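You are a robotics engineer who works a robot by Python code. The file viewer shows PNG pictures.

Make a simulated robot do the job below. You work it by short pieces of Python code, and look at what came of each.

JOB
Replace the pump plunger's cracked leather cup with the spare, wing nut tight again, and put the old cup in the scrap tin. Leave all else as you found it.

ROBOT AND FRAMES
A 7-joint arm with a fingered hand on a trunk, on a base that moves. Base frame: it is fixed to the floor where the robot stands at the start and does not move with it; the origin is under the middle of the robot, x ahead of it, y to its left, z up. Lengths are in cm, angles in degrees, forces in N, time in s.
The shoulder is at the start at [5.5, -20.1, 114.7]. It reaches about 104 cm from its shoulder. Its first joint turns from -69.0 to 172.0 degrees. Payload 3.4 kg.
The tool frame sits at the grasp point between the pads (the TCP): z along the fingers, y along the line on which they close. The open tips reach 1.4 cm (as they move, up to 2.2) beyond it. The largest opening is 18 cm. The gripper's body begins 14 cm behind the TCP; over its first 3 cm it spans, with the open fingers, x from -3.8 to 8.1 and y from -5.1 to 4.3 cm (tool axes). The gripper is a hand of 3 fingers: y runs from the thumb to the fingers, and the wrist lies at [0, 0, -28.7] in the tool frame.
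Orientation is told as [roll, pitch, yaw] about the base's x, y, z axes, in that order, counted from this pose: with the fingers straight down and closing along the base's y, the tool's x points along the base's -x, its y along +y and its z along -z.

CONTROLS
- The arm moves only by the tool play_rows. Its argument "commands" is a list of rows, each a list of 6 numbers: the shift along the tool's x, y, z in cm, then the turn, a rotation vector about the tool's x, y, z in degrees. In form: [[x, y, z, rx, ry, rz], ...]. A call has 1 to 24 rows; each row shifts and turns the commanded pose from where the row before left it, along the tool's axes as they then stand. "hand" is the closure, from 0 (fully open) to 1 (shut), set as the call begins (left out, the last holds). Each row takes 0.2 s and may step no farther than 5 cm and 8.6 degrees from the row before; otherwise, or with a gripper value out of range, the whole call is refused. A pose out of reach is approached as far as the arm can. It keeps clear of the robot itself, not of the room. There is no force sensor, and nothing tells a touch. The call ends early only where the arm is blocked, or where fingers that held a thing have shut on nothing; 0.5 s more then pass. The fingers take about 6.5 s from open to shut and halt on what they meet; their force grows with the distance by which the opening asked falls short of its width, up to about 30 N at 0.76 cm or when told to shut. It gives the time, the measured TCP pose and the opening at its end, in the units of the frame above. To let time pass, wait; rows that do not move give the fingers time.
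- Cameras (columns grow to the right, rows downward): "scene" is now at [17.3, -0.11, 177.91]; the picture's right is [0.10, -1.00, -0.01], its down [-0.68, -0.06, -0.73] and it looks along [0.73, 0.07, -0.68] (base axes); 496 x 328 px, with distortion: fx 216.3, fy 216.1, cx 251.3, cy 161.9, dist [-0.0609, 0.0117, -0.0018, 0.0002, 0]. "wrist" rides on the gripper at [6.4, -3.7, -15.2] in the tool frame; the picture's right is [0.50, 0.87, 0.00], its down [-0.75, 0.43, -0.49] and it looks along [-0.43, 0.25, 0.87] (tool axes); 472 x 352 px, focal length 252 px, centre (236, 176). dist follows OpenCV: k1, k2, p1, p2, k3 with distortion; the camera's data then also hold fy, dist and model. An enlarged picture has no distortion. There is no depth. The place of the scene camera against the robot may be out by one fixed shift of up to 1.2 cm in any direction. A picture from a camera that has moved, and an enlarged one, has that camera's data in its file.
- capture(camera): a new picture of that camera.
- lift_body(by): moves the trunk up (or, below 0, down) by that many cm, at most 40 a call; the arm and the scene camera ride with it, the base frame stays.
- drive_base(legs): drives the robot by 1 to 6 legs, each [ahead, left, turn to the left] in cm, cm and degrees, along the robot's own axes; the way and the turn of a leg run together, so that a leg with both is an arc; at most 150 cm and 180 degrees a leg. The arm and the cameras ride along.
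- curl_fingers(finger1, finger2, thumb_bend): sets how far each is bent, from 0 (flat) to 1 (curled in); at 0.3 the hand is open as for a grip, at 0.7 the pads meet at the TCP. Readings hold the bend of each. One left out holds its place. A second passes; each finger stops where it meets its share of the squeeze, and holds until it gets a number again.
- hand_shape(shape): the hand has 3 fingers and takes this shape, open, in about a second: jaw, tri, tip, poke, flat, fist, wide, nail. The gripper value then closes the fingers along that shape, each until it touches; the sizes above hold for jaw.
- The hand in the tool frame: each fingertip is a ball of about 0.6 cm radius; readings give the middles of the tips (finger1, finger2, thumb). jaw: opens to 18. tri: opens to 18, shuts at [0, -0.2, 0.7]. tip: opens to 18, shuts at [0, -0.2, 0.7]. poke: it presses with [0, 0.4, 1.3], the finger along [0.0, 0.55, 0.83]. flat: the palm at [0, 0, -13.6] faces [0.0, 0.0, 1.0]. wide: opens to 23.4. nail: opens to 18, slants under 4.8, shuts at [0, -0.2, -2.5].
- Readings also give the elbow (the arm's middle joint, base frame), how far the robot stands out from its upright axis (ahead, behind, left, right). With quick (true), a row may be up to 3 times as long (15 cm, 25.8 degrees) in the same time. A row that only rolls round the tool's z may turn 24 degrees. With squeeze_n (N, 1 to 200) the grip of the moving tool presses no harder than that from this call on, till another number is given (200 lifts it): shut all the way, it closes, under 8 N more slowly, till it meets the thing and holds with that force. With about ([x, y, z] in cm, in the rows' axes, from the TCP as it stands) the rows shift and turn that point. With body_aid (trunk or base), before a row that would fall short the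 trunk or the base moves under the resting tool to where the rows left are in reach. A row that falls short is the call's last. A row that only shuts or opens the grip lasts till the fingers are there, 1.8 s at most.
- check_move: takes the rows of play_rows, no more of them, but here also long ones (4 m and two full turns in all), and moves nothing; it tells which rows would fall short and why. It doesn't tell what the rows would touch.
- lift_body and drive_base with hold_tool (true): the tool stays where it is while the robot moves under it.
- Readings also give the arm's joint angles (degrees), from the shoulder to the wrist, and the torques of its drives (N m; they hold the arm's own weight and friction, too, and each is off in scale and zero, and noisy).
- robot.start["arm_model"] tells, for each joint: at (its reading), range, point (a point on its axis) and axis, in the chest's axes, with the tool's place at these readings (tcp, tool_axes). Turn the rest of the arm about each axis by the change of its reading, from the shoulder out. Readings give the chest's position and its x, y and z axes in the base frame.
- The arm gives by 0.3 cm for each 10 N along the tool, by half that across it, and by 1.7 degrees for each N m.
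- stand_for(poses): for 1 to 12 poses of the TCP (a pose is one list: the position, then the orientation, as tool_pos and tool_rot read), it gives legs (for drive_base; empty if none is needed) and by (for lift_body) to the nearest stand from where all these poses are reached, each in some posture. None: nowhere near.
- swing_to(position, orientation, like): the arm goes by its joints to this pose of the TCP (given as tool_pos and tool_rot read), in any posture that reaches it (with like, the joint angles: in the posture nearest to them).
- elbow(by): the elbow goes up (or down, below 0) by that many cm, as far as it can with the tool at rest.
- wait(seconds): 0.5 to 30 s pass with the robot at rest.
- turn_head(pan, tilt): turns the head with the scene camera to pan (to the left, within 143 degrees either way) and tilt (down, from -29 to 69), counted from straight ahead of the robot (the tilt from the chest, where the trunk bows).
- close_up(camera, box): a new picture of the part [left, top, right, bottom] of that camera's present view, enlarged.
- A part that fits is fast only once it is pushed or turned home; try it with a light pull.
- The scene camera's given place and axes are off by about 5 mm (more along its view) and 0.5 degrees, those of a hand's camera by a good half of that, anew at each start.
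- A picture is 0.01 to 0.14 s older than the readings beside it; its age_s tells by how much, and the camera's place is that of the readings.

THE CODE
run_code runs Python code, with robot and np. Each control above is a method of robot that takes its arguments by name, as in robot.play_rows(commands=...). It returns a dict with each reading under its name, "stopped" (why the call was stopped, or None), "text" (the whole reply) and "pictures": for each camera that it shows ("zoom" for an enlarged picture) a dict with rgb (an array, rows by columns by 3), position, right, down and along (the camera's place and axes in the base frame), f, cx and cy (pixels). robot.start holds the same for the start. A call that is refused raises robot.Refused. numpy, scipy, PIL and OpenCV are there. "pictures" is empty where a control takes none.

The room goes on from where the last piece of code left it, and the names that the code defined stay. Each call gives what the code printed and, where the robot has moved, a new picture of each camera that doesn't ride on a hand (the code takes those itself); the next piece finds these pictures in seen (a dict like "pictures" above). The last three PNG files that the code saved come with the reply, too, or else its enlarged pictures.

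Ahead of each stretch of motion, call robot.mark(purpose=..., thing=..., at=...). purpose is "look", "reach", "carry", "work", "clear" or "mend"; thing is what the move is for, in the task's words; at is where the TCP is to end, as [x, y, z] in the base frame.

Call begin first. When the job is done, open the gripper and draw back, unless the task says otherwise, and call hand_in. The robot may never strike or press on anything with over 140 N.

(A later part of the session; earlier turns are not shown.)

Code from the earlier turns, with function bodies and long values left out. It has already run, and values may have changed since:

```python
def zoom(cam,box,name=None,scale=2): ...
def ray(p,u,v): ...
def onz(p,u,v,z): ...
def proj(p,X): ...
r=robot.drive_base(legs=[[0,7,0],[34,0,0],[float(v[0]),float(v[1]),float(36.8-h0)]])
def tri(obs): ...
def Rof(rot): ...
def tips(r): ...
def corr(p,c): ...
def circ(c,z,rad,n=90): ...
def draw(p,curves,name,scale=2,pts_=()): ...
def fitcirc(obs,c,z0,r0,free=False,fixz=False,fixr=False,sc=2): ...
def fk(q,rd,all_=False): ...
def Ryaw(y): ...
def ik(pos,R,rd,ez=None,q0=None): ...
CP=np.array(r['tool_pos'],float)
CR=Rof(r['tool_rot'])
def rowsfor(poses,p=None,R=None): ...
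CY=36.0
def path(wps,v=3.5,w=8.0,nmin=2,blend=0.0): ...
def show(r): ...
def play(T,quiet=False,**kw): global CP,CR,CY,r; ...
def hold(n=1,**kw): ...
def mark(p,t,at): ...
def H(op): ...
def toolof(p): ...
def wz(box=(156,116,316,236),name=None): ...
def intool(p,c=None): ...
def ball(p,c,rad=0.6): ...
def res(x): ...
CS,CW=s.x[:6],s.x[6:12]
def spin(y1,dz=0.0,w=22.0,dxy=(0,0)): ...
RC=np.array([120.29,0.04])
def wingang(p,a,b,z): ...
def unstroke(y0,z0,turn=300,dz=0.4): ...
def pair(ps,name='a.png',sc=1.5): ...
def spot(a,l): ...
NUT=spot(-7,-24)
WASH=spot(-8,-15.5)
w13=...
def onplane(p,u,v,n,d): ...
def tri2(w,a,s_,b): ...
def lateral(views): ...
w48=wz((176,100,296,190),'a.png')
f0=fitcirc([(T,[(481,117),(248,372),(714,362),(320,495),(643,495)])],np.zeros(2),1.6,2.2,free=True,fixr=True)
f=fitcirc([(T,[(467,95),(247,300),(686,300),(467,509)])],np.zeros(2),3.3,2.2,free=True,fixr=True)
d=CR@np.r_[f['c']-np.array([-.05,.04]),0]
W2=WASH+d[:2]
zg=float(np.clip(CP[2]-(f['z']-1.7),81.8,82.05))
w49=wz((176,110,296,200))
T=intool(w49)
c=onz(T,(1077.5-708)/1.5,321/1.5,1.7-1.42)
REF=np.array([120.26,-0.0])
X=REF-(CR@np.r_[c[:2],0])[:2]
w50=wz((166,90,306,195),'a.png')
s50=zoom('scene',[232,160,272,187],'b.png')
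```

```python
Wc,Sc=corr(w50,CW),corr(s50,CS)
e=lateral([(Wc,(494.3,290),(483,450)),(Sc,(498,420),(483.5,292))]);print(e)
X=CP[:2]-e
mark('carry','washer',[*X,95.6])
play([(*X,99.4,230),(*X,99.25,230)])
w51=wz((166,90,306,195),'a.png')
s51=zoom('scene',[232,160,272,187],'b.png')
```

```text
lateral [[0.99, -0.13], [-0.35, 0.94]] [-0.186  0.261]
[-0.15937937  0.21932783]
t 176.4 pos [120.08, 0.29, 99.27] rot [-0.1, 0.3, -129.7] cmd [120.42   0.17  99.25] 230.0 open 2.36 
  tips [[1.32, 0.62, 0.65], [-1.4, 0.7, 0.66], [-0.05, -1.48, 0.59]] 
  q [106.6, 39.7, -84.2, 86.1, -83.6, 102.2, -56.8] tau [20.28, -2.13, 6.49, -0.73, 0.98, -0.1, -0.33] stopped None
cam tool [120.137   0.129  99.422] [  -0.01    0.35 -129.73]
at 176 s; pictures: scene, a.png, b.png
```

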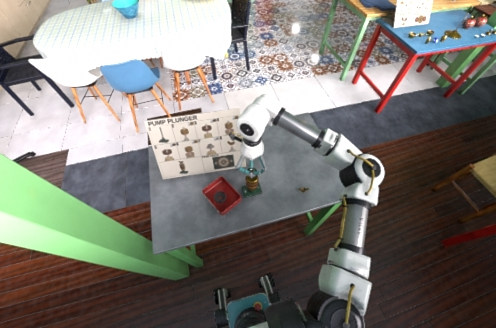

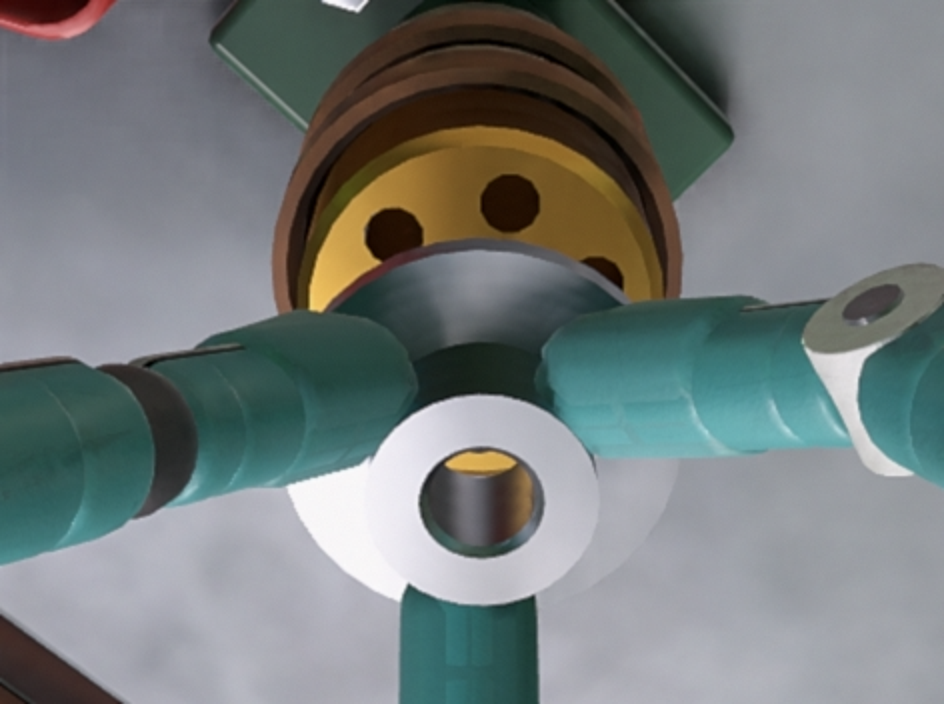

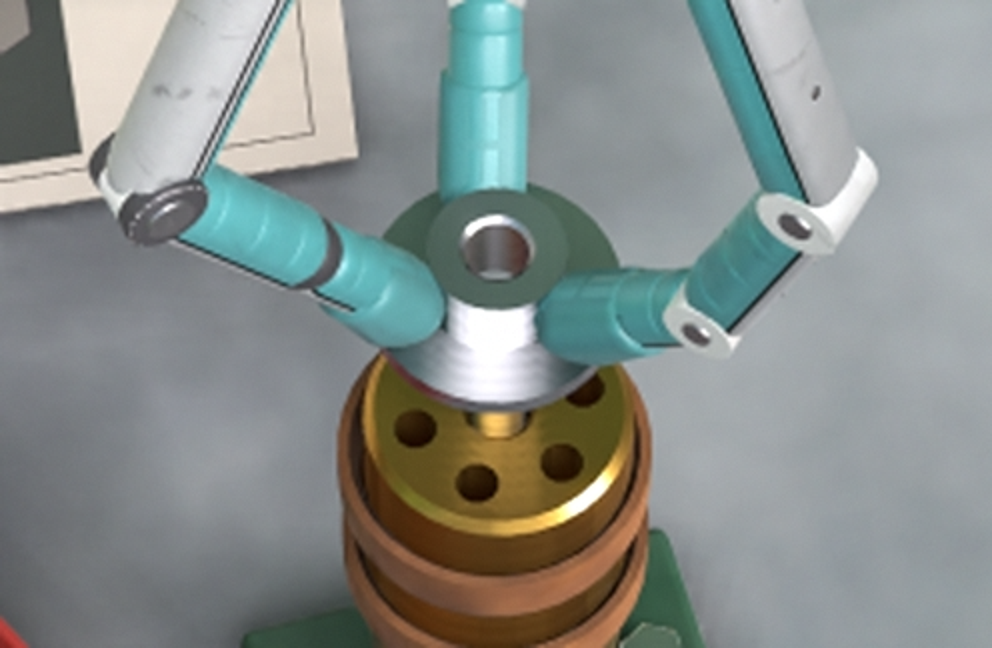

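```python
mark('carry','washer',[*X,95.6])
play(path([(*X,98.3,230)],v=0.3))
w52=wz((166,90,306,195))
ok=r['joint torques'][0]>18.5 and r['tool_pos'][2]<98.6
if ok:
    play(path([(*X,95.45,230)],v=0.6))
w53=wz((166,90,306,195));pair([w52,w53],'a.png')
s53=zoom('scene',[232,164,272,191],'b.png')
```

```text
t 177.7 pos [120.16, 0.22, 98.22] rot [0.0, 0.3, -129.7] cmd [120.42   0.17  98.3 ] 230.0 open 2.36 
  tips [[1.22, 0.59, 0.56], [-1.4, 0.7, 0.66], [-0.05, -1.48, 0.59]] 
  q [105.8, 39.9, -84.4, 86.5, -84.1, 101.5, -56.8] tau [20.48, -1.94, 6.22, -0.87, 0.89, -0.15, -0.33] stopped None
cam tool [120.176   0.196  98.374] [  -0.02    0.23 -129.72]
t 179.5 pos [120.15, 0.24, 95.47] rot [0.0, 0.3, -129.7] cmd [120.42   0.17  95.45] 230.0 open 2.36 
  tips [[1.23, 0.55, 0.55], [-1.59, 0.65, 0.6], [-0.05, -1.48, 0.59]] 
  q [103.4, 40.5, -85.1, 87.7, -85.7, 99.1, -56.5] tau [20.56, -1.94, 6.63, -0.68, 0.73, -0.41, -0.28] stopped None
cam tool [120.202   0.131  95.482] [  -0.03    0.16 -129.56]
at 179 s; pictures: scene, a.png, b.png
```

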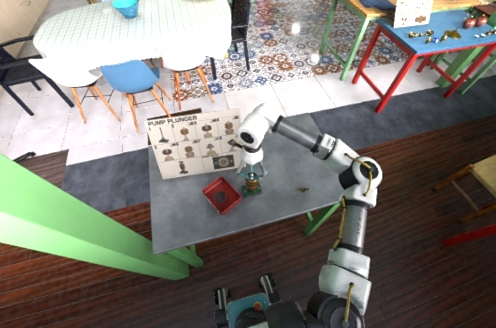

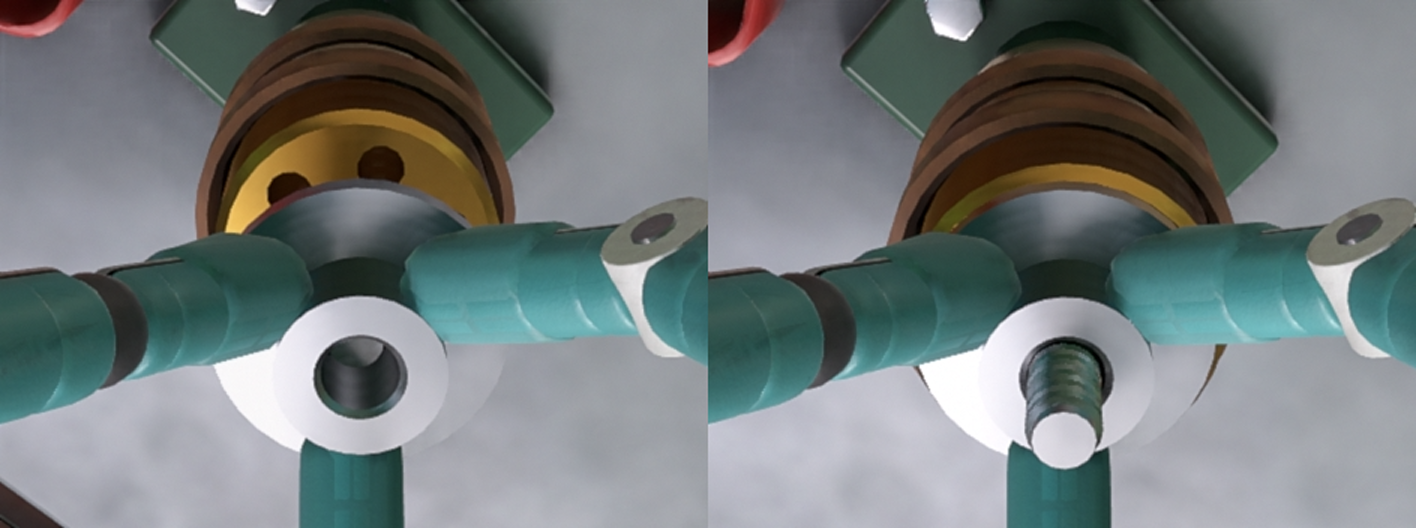

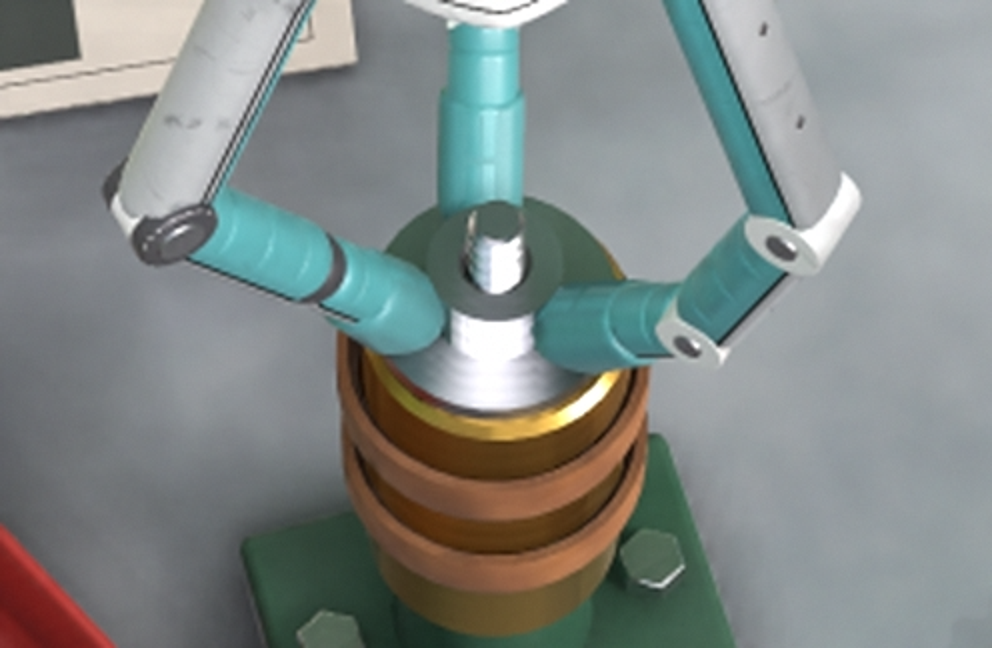

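```python
mark('clear','washer',[*X,100])
hold(1,hand=H(4.6),quiet=True)
mark('reach','wing nut',[*NUT,81.6])
play(path([(*X,101.5,230),(*(X*.35+NUT*.65),101.0,230),(*NUT,91,230),(*NUT,84.8,230)],v=3.0,blend=3))
w54=wz((176,90,296,180),'a.png')
s54=zoom('scene',[232,164,272,191],'b.png')
```

```text
t 184.6 pos [128.88, -23.29, 84.81] rot [0.0, -0.2, -129.8] cmd [129.06 -23.37  84.8 ] 230.0 open 4.69 
  tips [[2.57, 1.39, 0.71], [-2.63, 1.4, 0.68], [0.08, -3.03, 0.7]] 
  q [94.7, 72.6, -88.5, 96.4, -91.0, 89.7, -80.5] tau [13.56, -0.66, 6.38, 0.5, 0.96, -0.07, -0.26] stopped None
cam tool [128.878 -23.452  84.869] [   0.02   -0.32 -129.75]
at 185 s; pictures: scene, a.png, b.png
```

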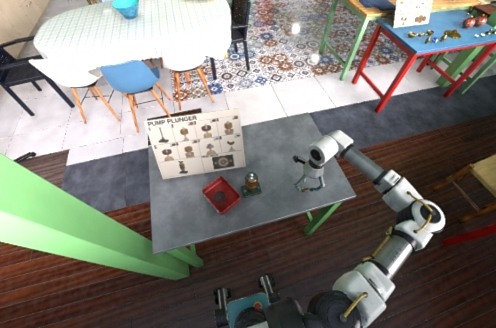

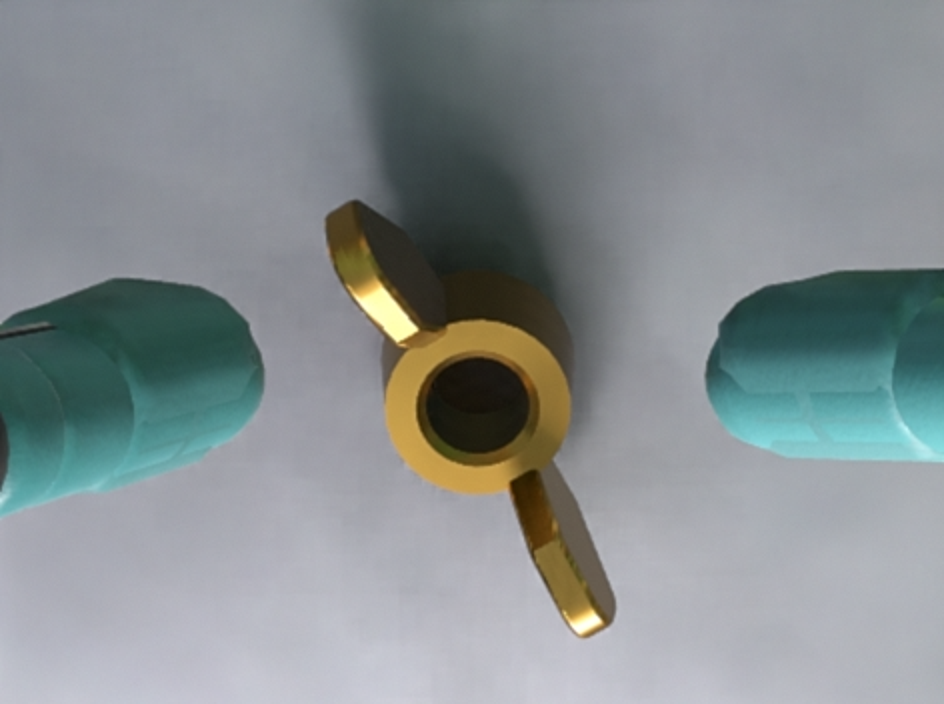

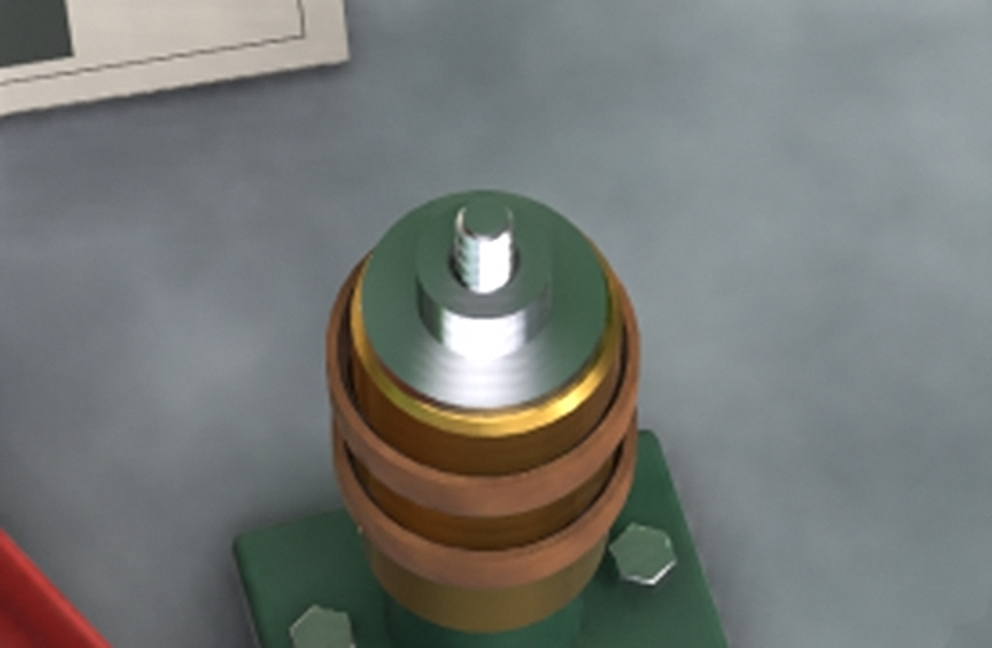

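```python
T=intool(w54);f=fitcirc([(T,[(478,318),(385,407),(572,407),(478,494)])],np.zeros(2),3.5,0.943,free=True,fixr=True);print(f)
c=onz(T,478.5/2,408/2,3.52);print(c)
wa=wingang(w54,(360,272),(575,595),82.7);print(wa,(wa-230+30)%60-30)
d=CR@np.r_[c[:2]-np.array([0.0,0.02]),0];N2=NUT+d[:2];print(d)
yg=230+((wa-230.3+30)%60-30)
mark('reach','wing nut',[*N2,81.6])
play(path([(*N2,81.52,yg)],v=0.9),quiet=True)
w55=wz((176,110,296,200))
hold(1,hand=1.0,squeeze_n=9)
w56=wz((176,110,296,200));pair([w55,w56],'a.png')
```

```text
{'z': 3.4, 'r': 0.943, 'c': array([ 0.001, -0.061]), 'err': 0.1}
[-0.04121856 -0.03679732  3.52      ]
111.87010410278651 1.870104102786513
[-0.07000405  0.00493336  0.        ]
cam tool [128.937 -23.321  81.566] [   0.2    -0.02 -128.19]
t 188.4 pos [128.84, -23.38, 81.41] rot [0.1, 0.0, -128.2] cmd [128.99 -23.37  81.52] 231.6 open 1.7 
  tips [[1.27, 0.67, 0.6], [-1.27, 0.68, 0.68], [-0.04, -1.12, 0.62]] 
  q [91.5, 72.5, -89.4, 96.5, -92.5, 85.7, -81.7] tau [14.23, -0.27, 6.54, 0.53, 1.1, -0.03, -0.28] stopped None
cam tool [128.744 -23.328  81.587] [   0.05   -0.04 -128.31]
at 188 s; pictures: scene, a.png
```

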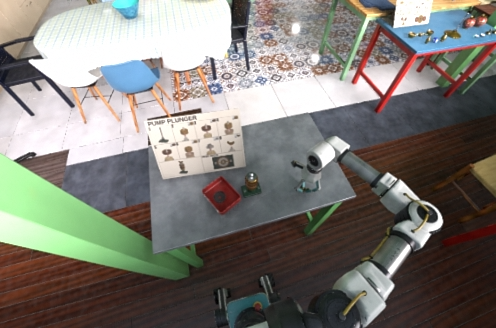

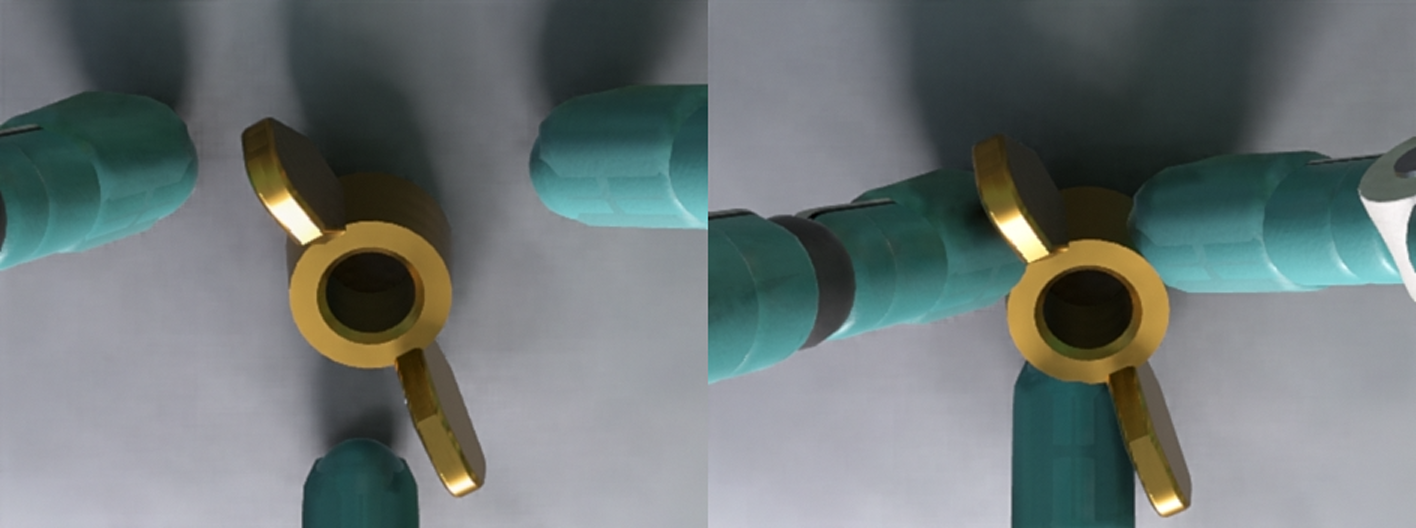

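```python
T=intool(w56);c=onz(T,(1088-708)/1.5,312/1.5,0.17);print(c)
REF=np.array([120.33,-0.08])
X=REF-(Ryaw(230)@np.r_[c[:2],0])[:2];print(X)
mark('carry','wing nut',[*X,97.4])
play(path([(*N2,92,231),(*(X*.4+N2*.6),101.0,230),(*X,100.7,230),(*X,99.0,230)],v=2.8,blend=4))
w57=wz((166,90,306,195),'a.png')
s57=zoom('scene',[232,160,272,187],'b.png')
```

```text
[-0.08911332  0.26248779  0.17      ]
[120.18620363   0.15698866]
t 192.2 pos [119.95, 0.24, 99.06] rot [-0.1, 0.1, -129.8] cmd [120.19   0.16  99.  ] 230.0 open 1.65 
  tips [[1.19, 0.82, 0.68], [-1.27, 0.68, 0.68], [-0.04, -1.12, 0.62]] 
  q [106.6, 39.7, -84.8, 86.3, -83.4, 101.7, -56.7] tau [20.19, -2.12, 6.5, -0.68, 0.96, -0.11, -0.31] stopped None
cam tool [120.084   0.331  99.002] [  -0.04    0.15 -129.6 ]
at 192 s; pictures: scene, a.png, b.png
```

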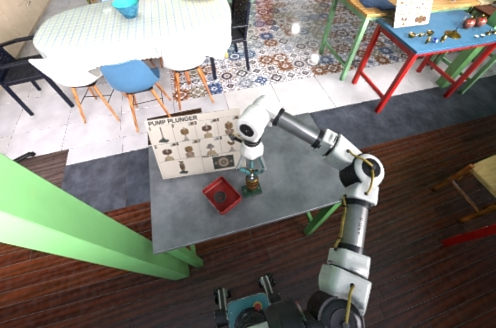

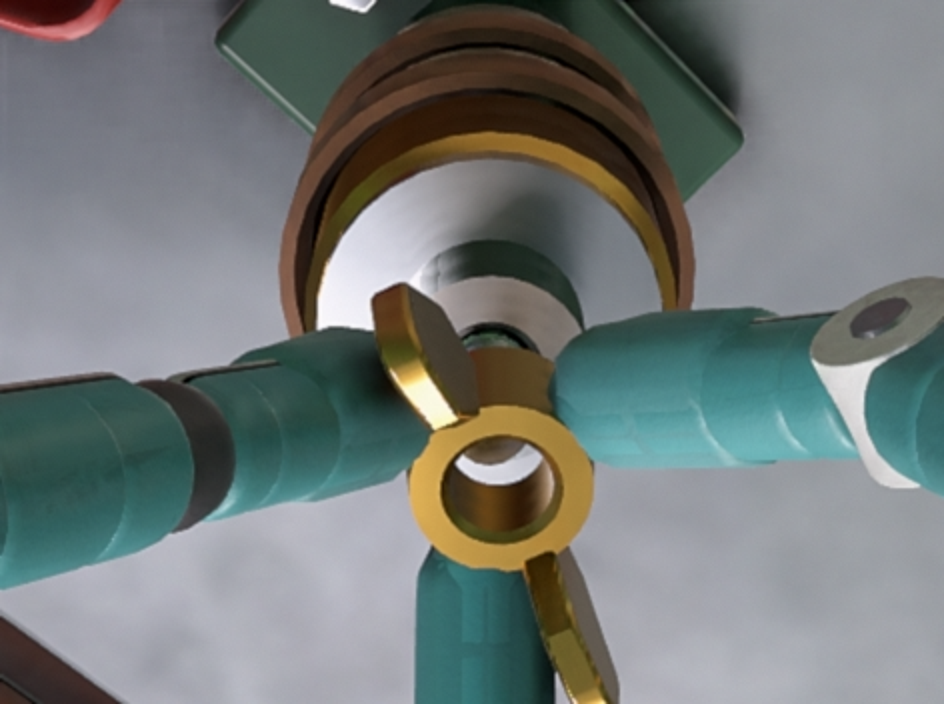

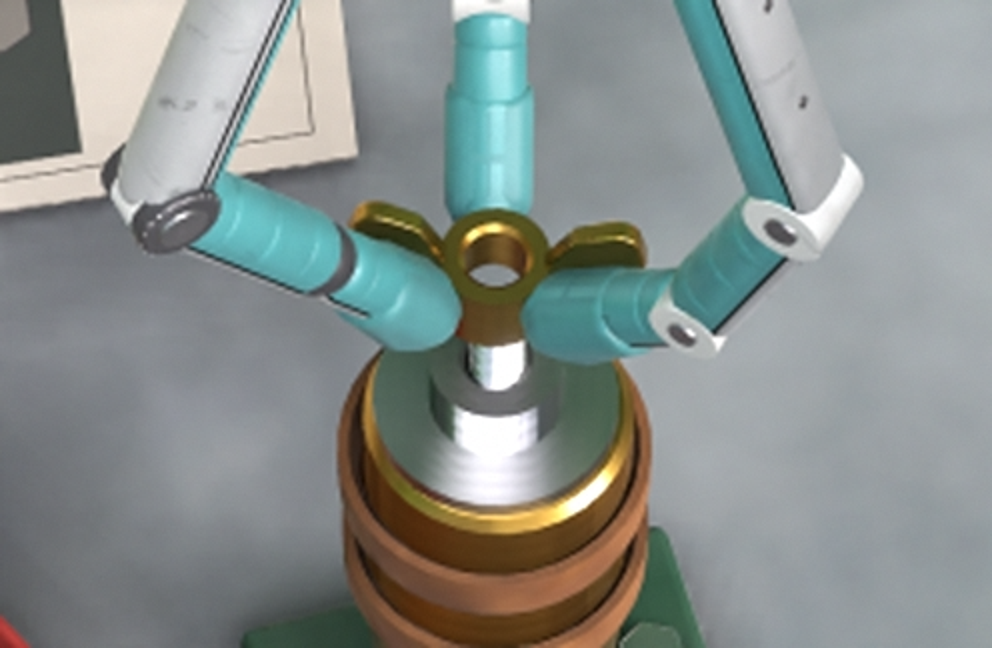

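```python
Wc,Sc=corr(w57,CW),corr(s57,CS)
e=lateral([(Wc,(491,430),(500,440)),(Sc,(497.5,360),(495,292))]);print(e)
X=CP[:2]-e
mark('carry','wing nut',[*X,97.4])
play([(*X,98.9,230),(*X,98.7,230),(*X,98.45,230),(*X,98.2,230),(*X,97.95,230),(*X,97.8,230)])
w58=wz((198,122,278,182),'a.png')
s58=zoom('scene',[234,162,270,186],'b.png')
```

```text
lateral [[0.99, -0.14], [-0.35, 0.94]] [0.095 0.05 ]
[0.1093734  0.09425418]
t 193.8 pos [119.87, 0.15, 97.75] rot [-0.1, 0.2, -129.8] cmd [120.08   0.06  97.8 ] 230.0 open 1.65 
  tips [[1.19, 0.82, 0.68], [-1.27, 0.68, 0.68], [-0.04, -1.12, 0.62]] 
  q [105.6, 40.2, -85.0, 87.2, -84.0, 100.7, -56.4] tau [20.17, -2.1, 6.28, -0.64, 0.95, -0.1, -0.32] stopped None
cam tool [119.87    0.082  97.896] [  -0.03    0.11 -129.69]
at 194 s; pictures: scene, a.png, b.png
```

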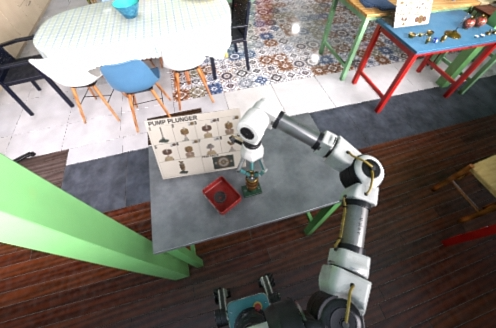

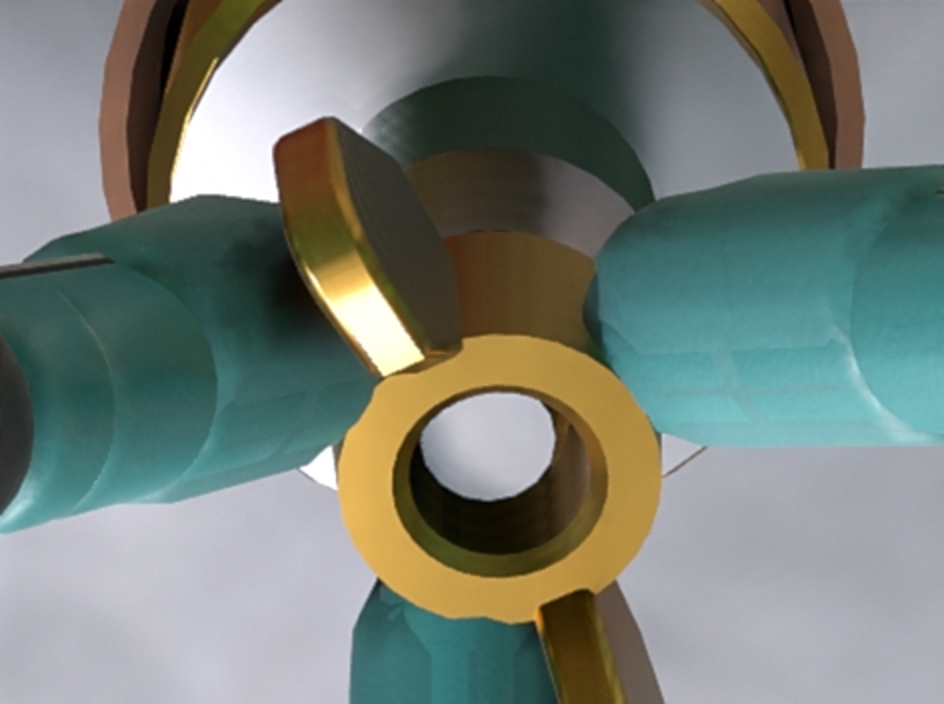

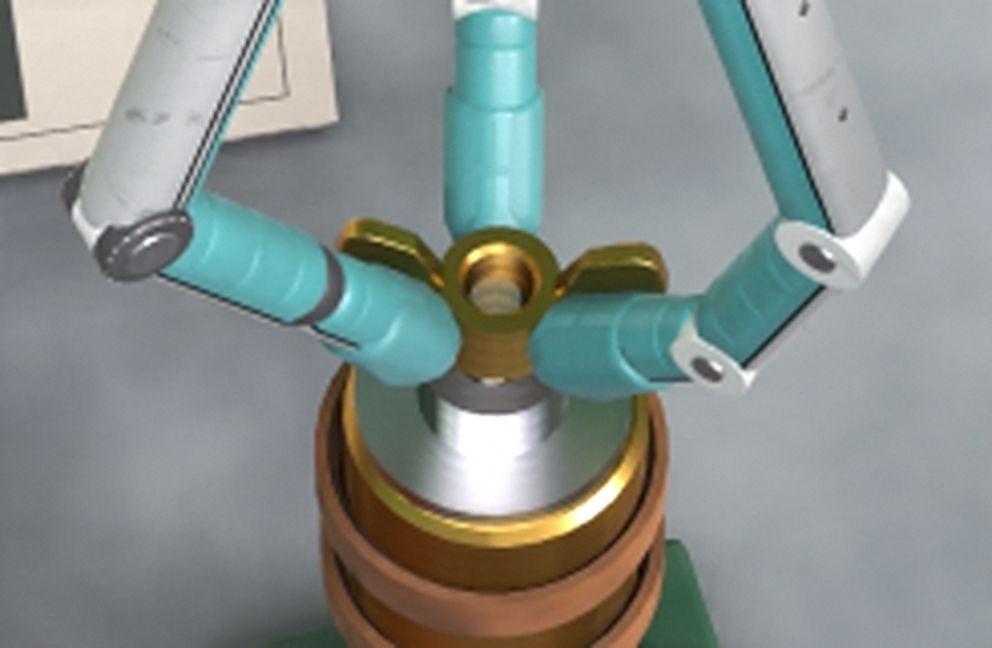

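```python
T=intool(w58);c=onz(T,500/2,479/2,0.17);c[2]=0;print(c)
AXC=CP[:2]+(CR@c)[:2]+np.array([-.05,.04]);print(AXC)
def about_path(y1,z1,c,w=8.0):
    P=path([(CP[0],CP[1],z1,y1)],w=w)
    for q in P:q[:2]=AXC-(Ryaw(q[3])@c)[:2]
    return P
mark('work','wing nut',[*AXC,97.2])
play(about_path(332,97.2,c))
w59=wz((198,122,278,182),'a.png')
```

```text
[-0.06686028  0.24538357  0.        ]
[120.17182799  -0.10621299]
t 197.3 pos [119.88, -0.49, 97.5] rot [0.3, 0.5, -28.4] cmd [120.    -0.29  97.2 ] 332.0 open 1.36 
  tips [[0.88, 1.4, 0.75], [-1.21, -0.57, 0.38], [0.05, -0.91, 0.58]] 
  q [103.3, 40.9, -82.2, 88.1, -85.4, 101.8, -157.5] tau [18.05, -4.34, 6.05, 1.29, 2.29, -0.63, -0.63] stopped None
cam tool [119.846  -0.4    97.499] [  0.42   0.44 -28.4 ]
at 197 s; pictures: scene, a.png
```

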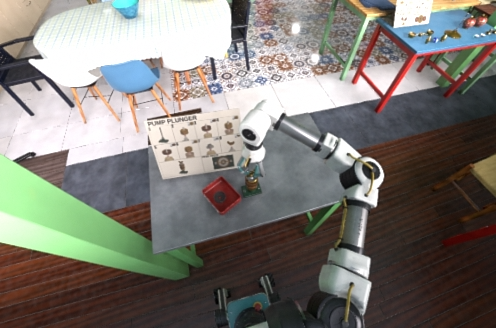

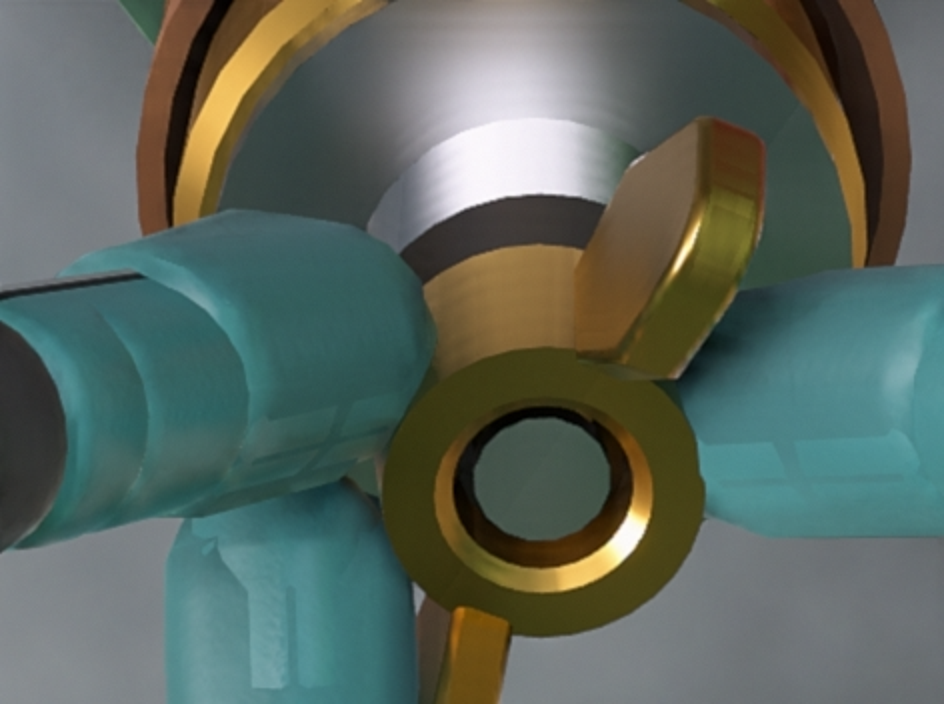

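```python
AXC=np.array([120.24,-0.02]);c=np.array([-0.05,0.18,0])
mark('work','wing nut',[*AXC,97.2])
play(about_path(240,97.25,c))
w60=wz((176,110,296,200),'a.png')
```

```text
t 200.7 pos [119.49, 0.11, 97.34] rot [0.0, 0.0, -119.2] cmd [120.11   0.11  97.25] 240.0 open 1.51 
  tips [[1.45, 0.39, 0.66], [-1.2, 0.61, 0.61], [0.05, -0.91, 0.58]] 
  q [104.6, 40.0, -84.1, 87.5, -84.6, 101.1, -66.3] tau [19.76, -1.07, 6.02, -2.15, -1.06, -0.5, -0.26] stopped None
cam tool [119.517   0.114  97.563] [   0.05   -0.09 -119.4 ]
at 201 s; pictures: scene, a.png
```

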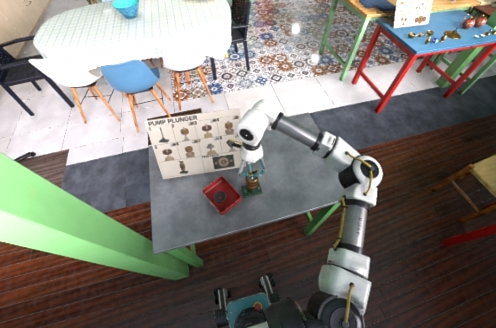

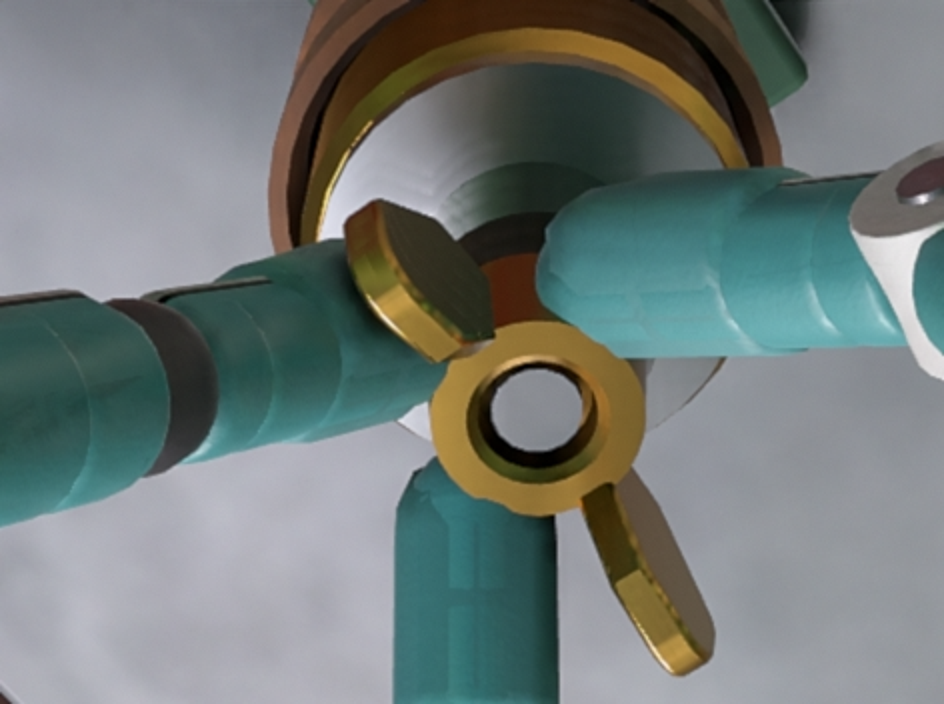

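```python
T=intool(w60);c=onz(T,538/2,418/2,0.2);c[2]=0;print(c)
wa0=wingang(w59,(705,270),(478,640),98.3);wa1=wingang(w60,(378,275),(660,625),98.5);print(wa0,wa1)
AXC=np.array([120.27,0.0]);c=c*0.9
mark('work','wing nut',[*AXC,97.2])
play(about_path(10,97.2,c,w=8.5))
w61=wz((176,110,296,200),'a.png')
```

```text
[0.01782032 0.51724179 0.        ]
153.53853144582348 126.51812557667736
t 207.8 pos [120.16, -0.51, 97.19] rot [0.0, 0.1, 10.1] cmd [120.37  -0.46  97.2 ] 10.0 open 1.4 
  tips [[1.35, 0.52, 0.67], [-1.17, 0.63, 0.6], [0.05, -0.91, 0.58]] 
  q [109.6, 41.2, -91.7, 87.7, -80.8, 97.1, 162.9] tau [19.74, -4.29, 6.08, -0.98, 1.89, -0.25, -0.24] stopped None
cam tool [120.339  -0.404  97.481] [ 0.08  0.05 10.18]
at 208 s; pictures: scene, a.png
```

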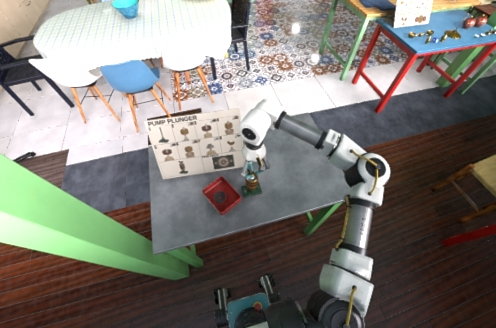

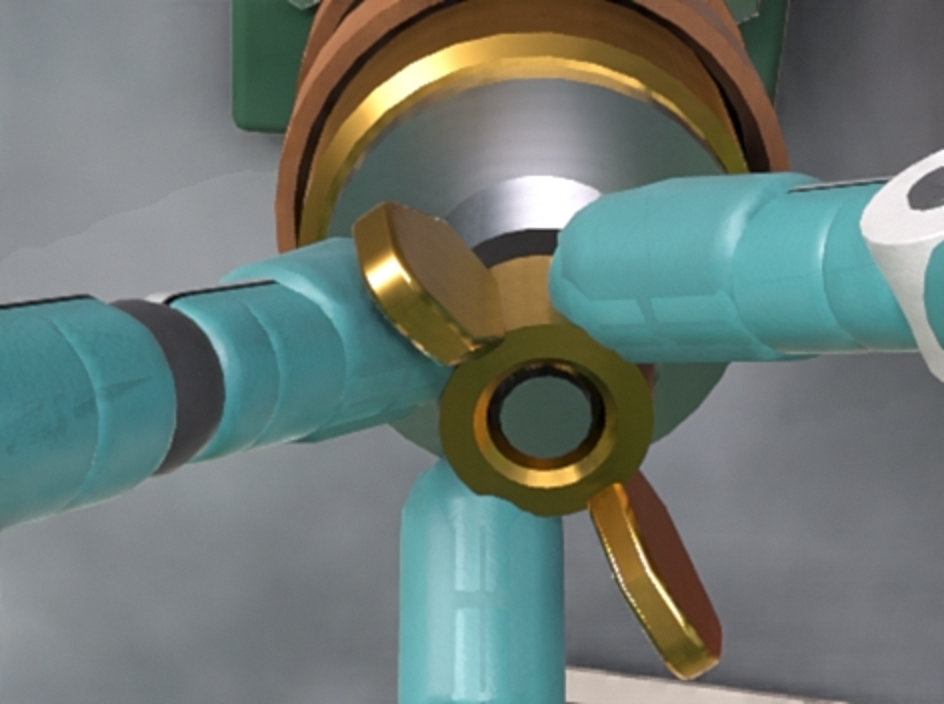

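```python
wa=wingang(w61,(387,278),(667,628),98.4);print(wa)
def upstroke(y0,z0,turn=300,dz=-0.13,sq=9):
    mark('work','wing nut',[*RC,z0+dz])
    hold(1,hand=H(6.1),quiet=True)
    P=spin(y0,dz=z0-CP[2]);P[:,:2]=RC
    play(P,quiet=True)
    hold(1,hand=1.0,squeeze_n=sq)
    a=wz((176,110,296,200))
    play(spin(y0-turn,dz=dz))
    return a,wz((176,110,296,200))
mark('work','wing nut',[*RC,97.1])
play([(*RC,97.2,10)],hand=H(6.1),quiet=True)
a,b=upstroke(300+wa%60,97.1);pair([a,b])
```

```text
75.9713745256607
t 215.9 pos [119.95, 0.01, 97.05] rot [0.2, 0.0, -43.7] cmd [120.29   0.04  97.1 ] 316.0 open 1.59 
  tips [[1.33, 0.64, 0.7], [-1.05, 0.63, 0.63], [0.01, -1.49, 0.68]] 
  q [103.2, 40.2, -82.3, 87.2, -85.9, 102.0, -142.4] tau [20.77, -1.85, 6.42, -0.73, 0.89, -0.06, -0.3] stopped None
cam tool [120.12    0.061  97.255] [  0.12  -0.06 -43.79]
t 219.5 pos [120.18, 0.08, 97.03] rot [0.1, 0.0, 16.3] cmd [120.29   0.04  96.97] 16.0 open 1.78 
  tips [[1.36, 0.61, 0.58], [-1.2, 0.63, 0.71], [0.01, -1.49, 0.68]] 
  q [109.0, 40.4, -91.3, 87.2, -81.2, 97.1, 157.0] tau [19.67, -3.43, 6.27, -1.56, 1.22, -0.19, -0.25] stopped None
cam tool [120.22    0.037  97.114] [ 0.05  0.   16.21]
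at 220 s; pictures: scene, a.png
```

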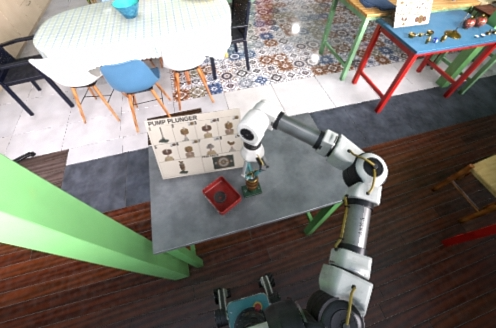

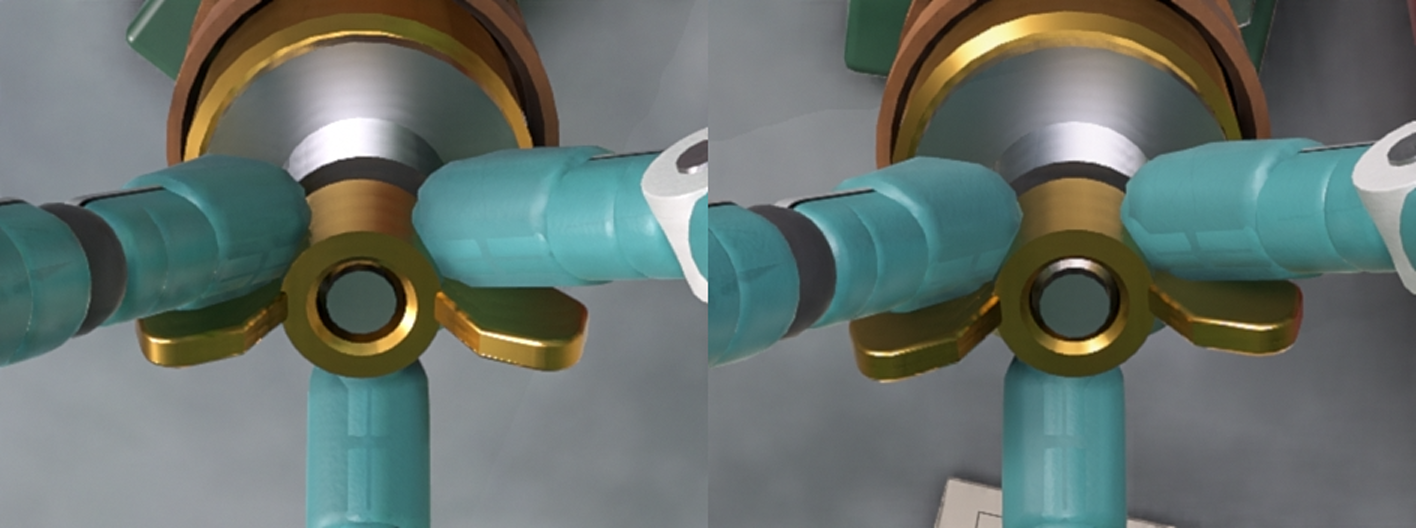

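```python
def wa2(p,a,b,z): return wingang(p,((a[0]-708)/1.5*2,a[1]/1.5*2),((b[0]-708)/1.5*2,b[1]/1.5*2),z)
wa=wa2(b,(885,368),(1262,338),98.3);print(wa)
a,b=upstroke(300+wa%60,96.97,turn=305);pair([a,b])
```

```text
141.26806013143738
t 227.0 pos [120.06, 0.02, 97.09] rot [-0.1, 0.0, -38.7] cmd [120.29   0.04  96.97] 321.3 open 1.42 
  tips [[1.1, 0.7, 0.77], [-1.21, 0.7, 0.73], [0.0, -1.43, 0.69]] 
  q [103.3, 40.2, -82.5, 87.2, -85.7, 101.9, -147.5] tau [20.31, -1.22, 6.23, -1.32, 0.41, 0.02, -0.32] stopped None
cam tool [120.066   0.056  97.242] [  0.03   0.1  -38.77]
t 230.8 pos [119.78, 0.12, 96.88] rot [-0.1, 0.3, 16.5] cmd [120.29   0.04  96.84] 16.3 open 1.47 
  tips [[1.0, 0.72, 0.71], [-1.21, 0.7, 0.73], [0.0, -1.43, 0.69]] 
  q [109.1, 40.4, -91.7, 87.3, -81.1, 96.9, 156.9] tau [20.72, -2.03, 6.3, -3.41, -0.49, -0.65, -0.25] stopped None
cam tool [120.007   0.041  97.096] [-0.08  0.08 16.45]
at 231 s; pictures: scene, a.png
```

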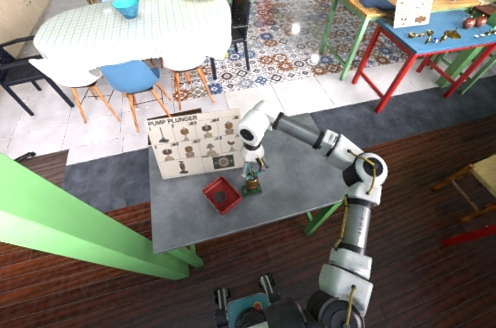

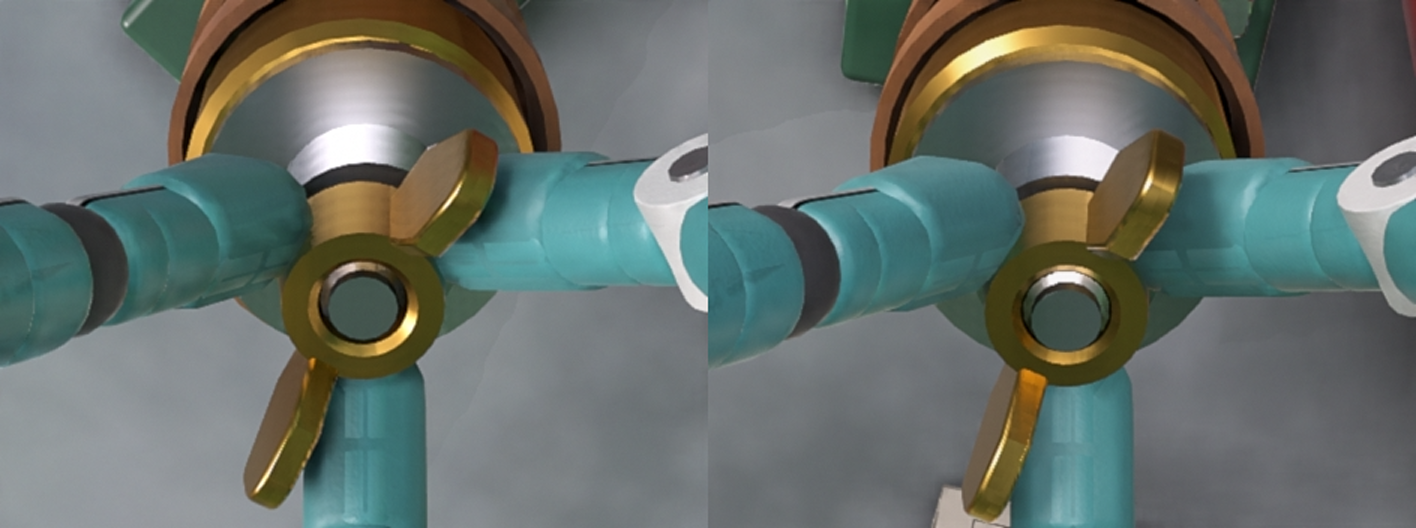

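```python
wa=wa2(b,(1163,185),(998,487),98.2);print(wa)
a,b=upstroke(300+wa%60,96.85,turn=305);pair([a,b])
c=wz((198,122,278,182),'b.png')
```

```text
20.76388913567766
t 238.8 pos [120.13, 0.26, 96.84] rot [0.1, 0.0, -38.9] cmd [120.29   0.04  96.85] 320.8 open 1.53 
  tips [[1.11, 0.73, 0.73], [-1.22, 0.55, 0.79], [0.01, -1.49, 0.72]] 
  q [102.9, 40.2, -82.3, 87.3, -86.1, 101.7, -147.2] tau [20.4, -2.35, 6.65, -0.32, 1.42, -0.22, -0.3] stopped None
cam tool [120.063   0.071  96.989] [  0.23  -0.03 -38.97]
t 242.6 pos [120.09, 0.04, 96.77] rot [0.2, 0.2, 16.1] cmd [120.29   0.04  96.72] 15.8 open 1.61 
  tips [[1.23, 0.68, 0.67], [-1.19, 0.57, 0.67], [0.01, -1.49, 0.72]] 
  q [109.1, 40.6, -91.8, 87.4, -81.0, 96.5, 157.0] tau [19.74, -1.32, 5.81, -1.93, 0.57, 0.41, -0.25] stopped None
cam tool [120.054   0.185  96.956] [ 0.38  0.08 16.22]
cam tool [120.054   0.185  96.956] [ 0.38  0.08 16.22]
at 243 s; pictures: scene, a.png, b.png
```

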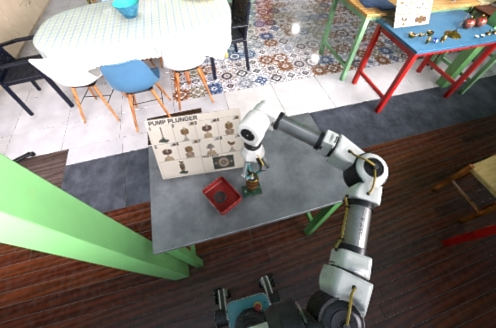

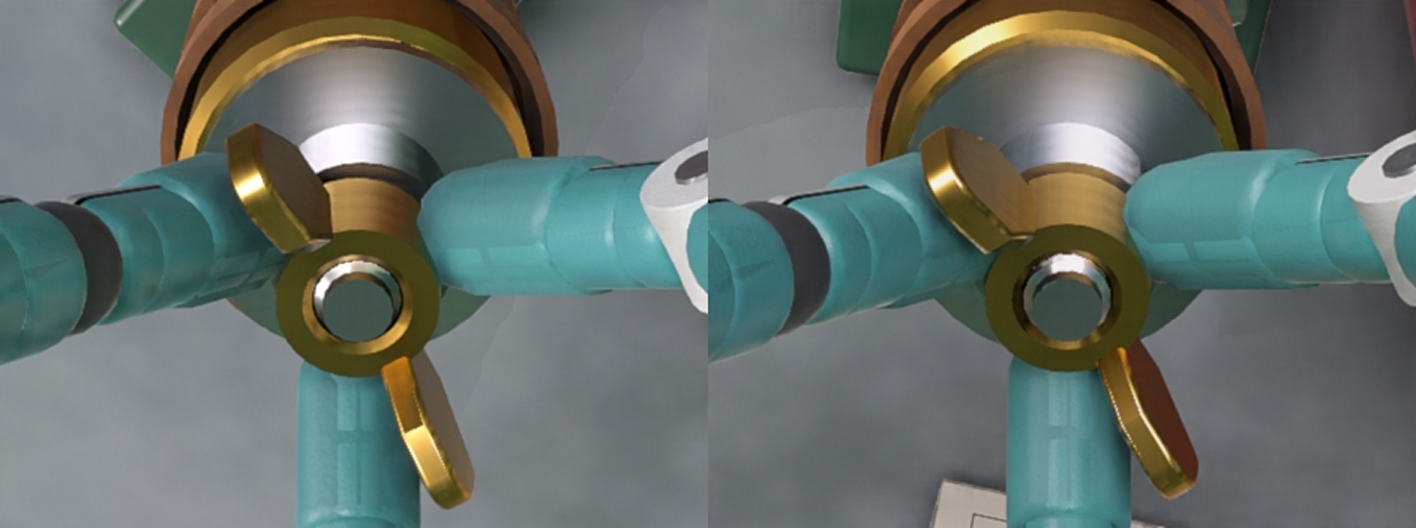

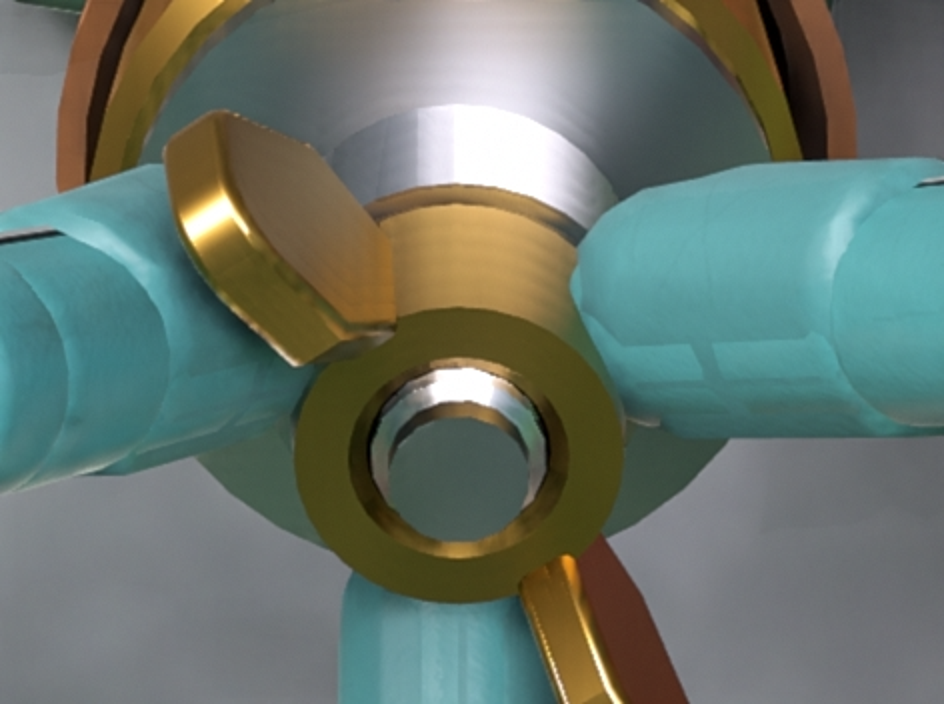

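```python
wa=wa2(b,(943,185),(1153,462),98.1);print(wa)
y0=300+wa%60
a,b=upstroke(y0,96.72,turn=245,dz=-0.1,sq=12)
ims=[]
while CY>8.5:
    y=max(8,CY-16)
    play([(*RC,CP[2],(CY+y)/2),(*RC,CP[2],y)],quiet=True)
    print(round(CY,1),r['tool_rot'][2],r['joint torques'][6],r['fingertips'])
    ims.append(zoom('wrist',(176,110,296,200)))
    if r['joint torques'][6]>0.1 or r['stopped']:break
pair([b,ims[-1]])
```

```text
79.95002667545428
t 250.2 pos [120.01, 0.1, 96.77] rot [0.0, 0.1, -39.8] cmd [120.29   0.04  96.72] 320.0 open 1.76 
  tips [[1.08, 0.62, 0.74], [-1.13, 0.78, 0.69], [0.03, -1.45, 0.61]] 
  q [102.6, 40.1, -82.1, 87.2, -86.2, 101.9, -146.3] tau [20.78, -1.58, 6.38, -0.05, 1.26, 0.13, -0.28] stopped None
cam tool [120.133   0.097  96.773] [ -0.15   0.07 -39.84]
t 253.4 pos [119.82, 0.02, 96.64] rot [0.0, 0.1, 75.0] cmd [120.29   0.04  96.62] 75.0 open 1.77 
  tips [[1.08, 0.62, 0.74], [-1.08, 0.74, 0.69], [0.03, -1.45, 0.61]] 
  q [107.7, 40.4, -89.8, 87.6, -82.4, 97.8, 98.6] tau [20.65, -2.27, 6.42, -2.37, 0.08, -0.55, -0.27] stopped None
cam tool [119.859   0.132  96.751] [-0.03 -0.03 75.05]
59.0 59.0 -0.23 [[1.08, 0.62, 0.74], [-1.08, 0.74, 0.69], [0.03, -1.45, 0.61]]
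43.0 43.1 -0.25 [[1.08, 0.51, 0.72], [-1.15, 0.42, 0.65], [0.03, -1.45, 0.61]]
27.0 27.2 -0.23 [[1.16, 0.49, 0.77], [-1.03, 0.53, 0.67], [-0.01, -1.29, 0.6]]
11.0 11.5 -0.22 [[1.29, 0.54, 0.64], [-1.06, 0.69, 0.76], [-0.01, -1.29, 0.6]]
8.0 8.4 -0.27 [[1.29, 0.54, 0.64], [-1.06, 0.69, 0.76], [-0.01, -1.29, 0.6]]
at 258 s; pictures: scene, a.png
```

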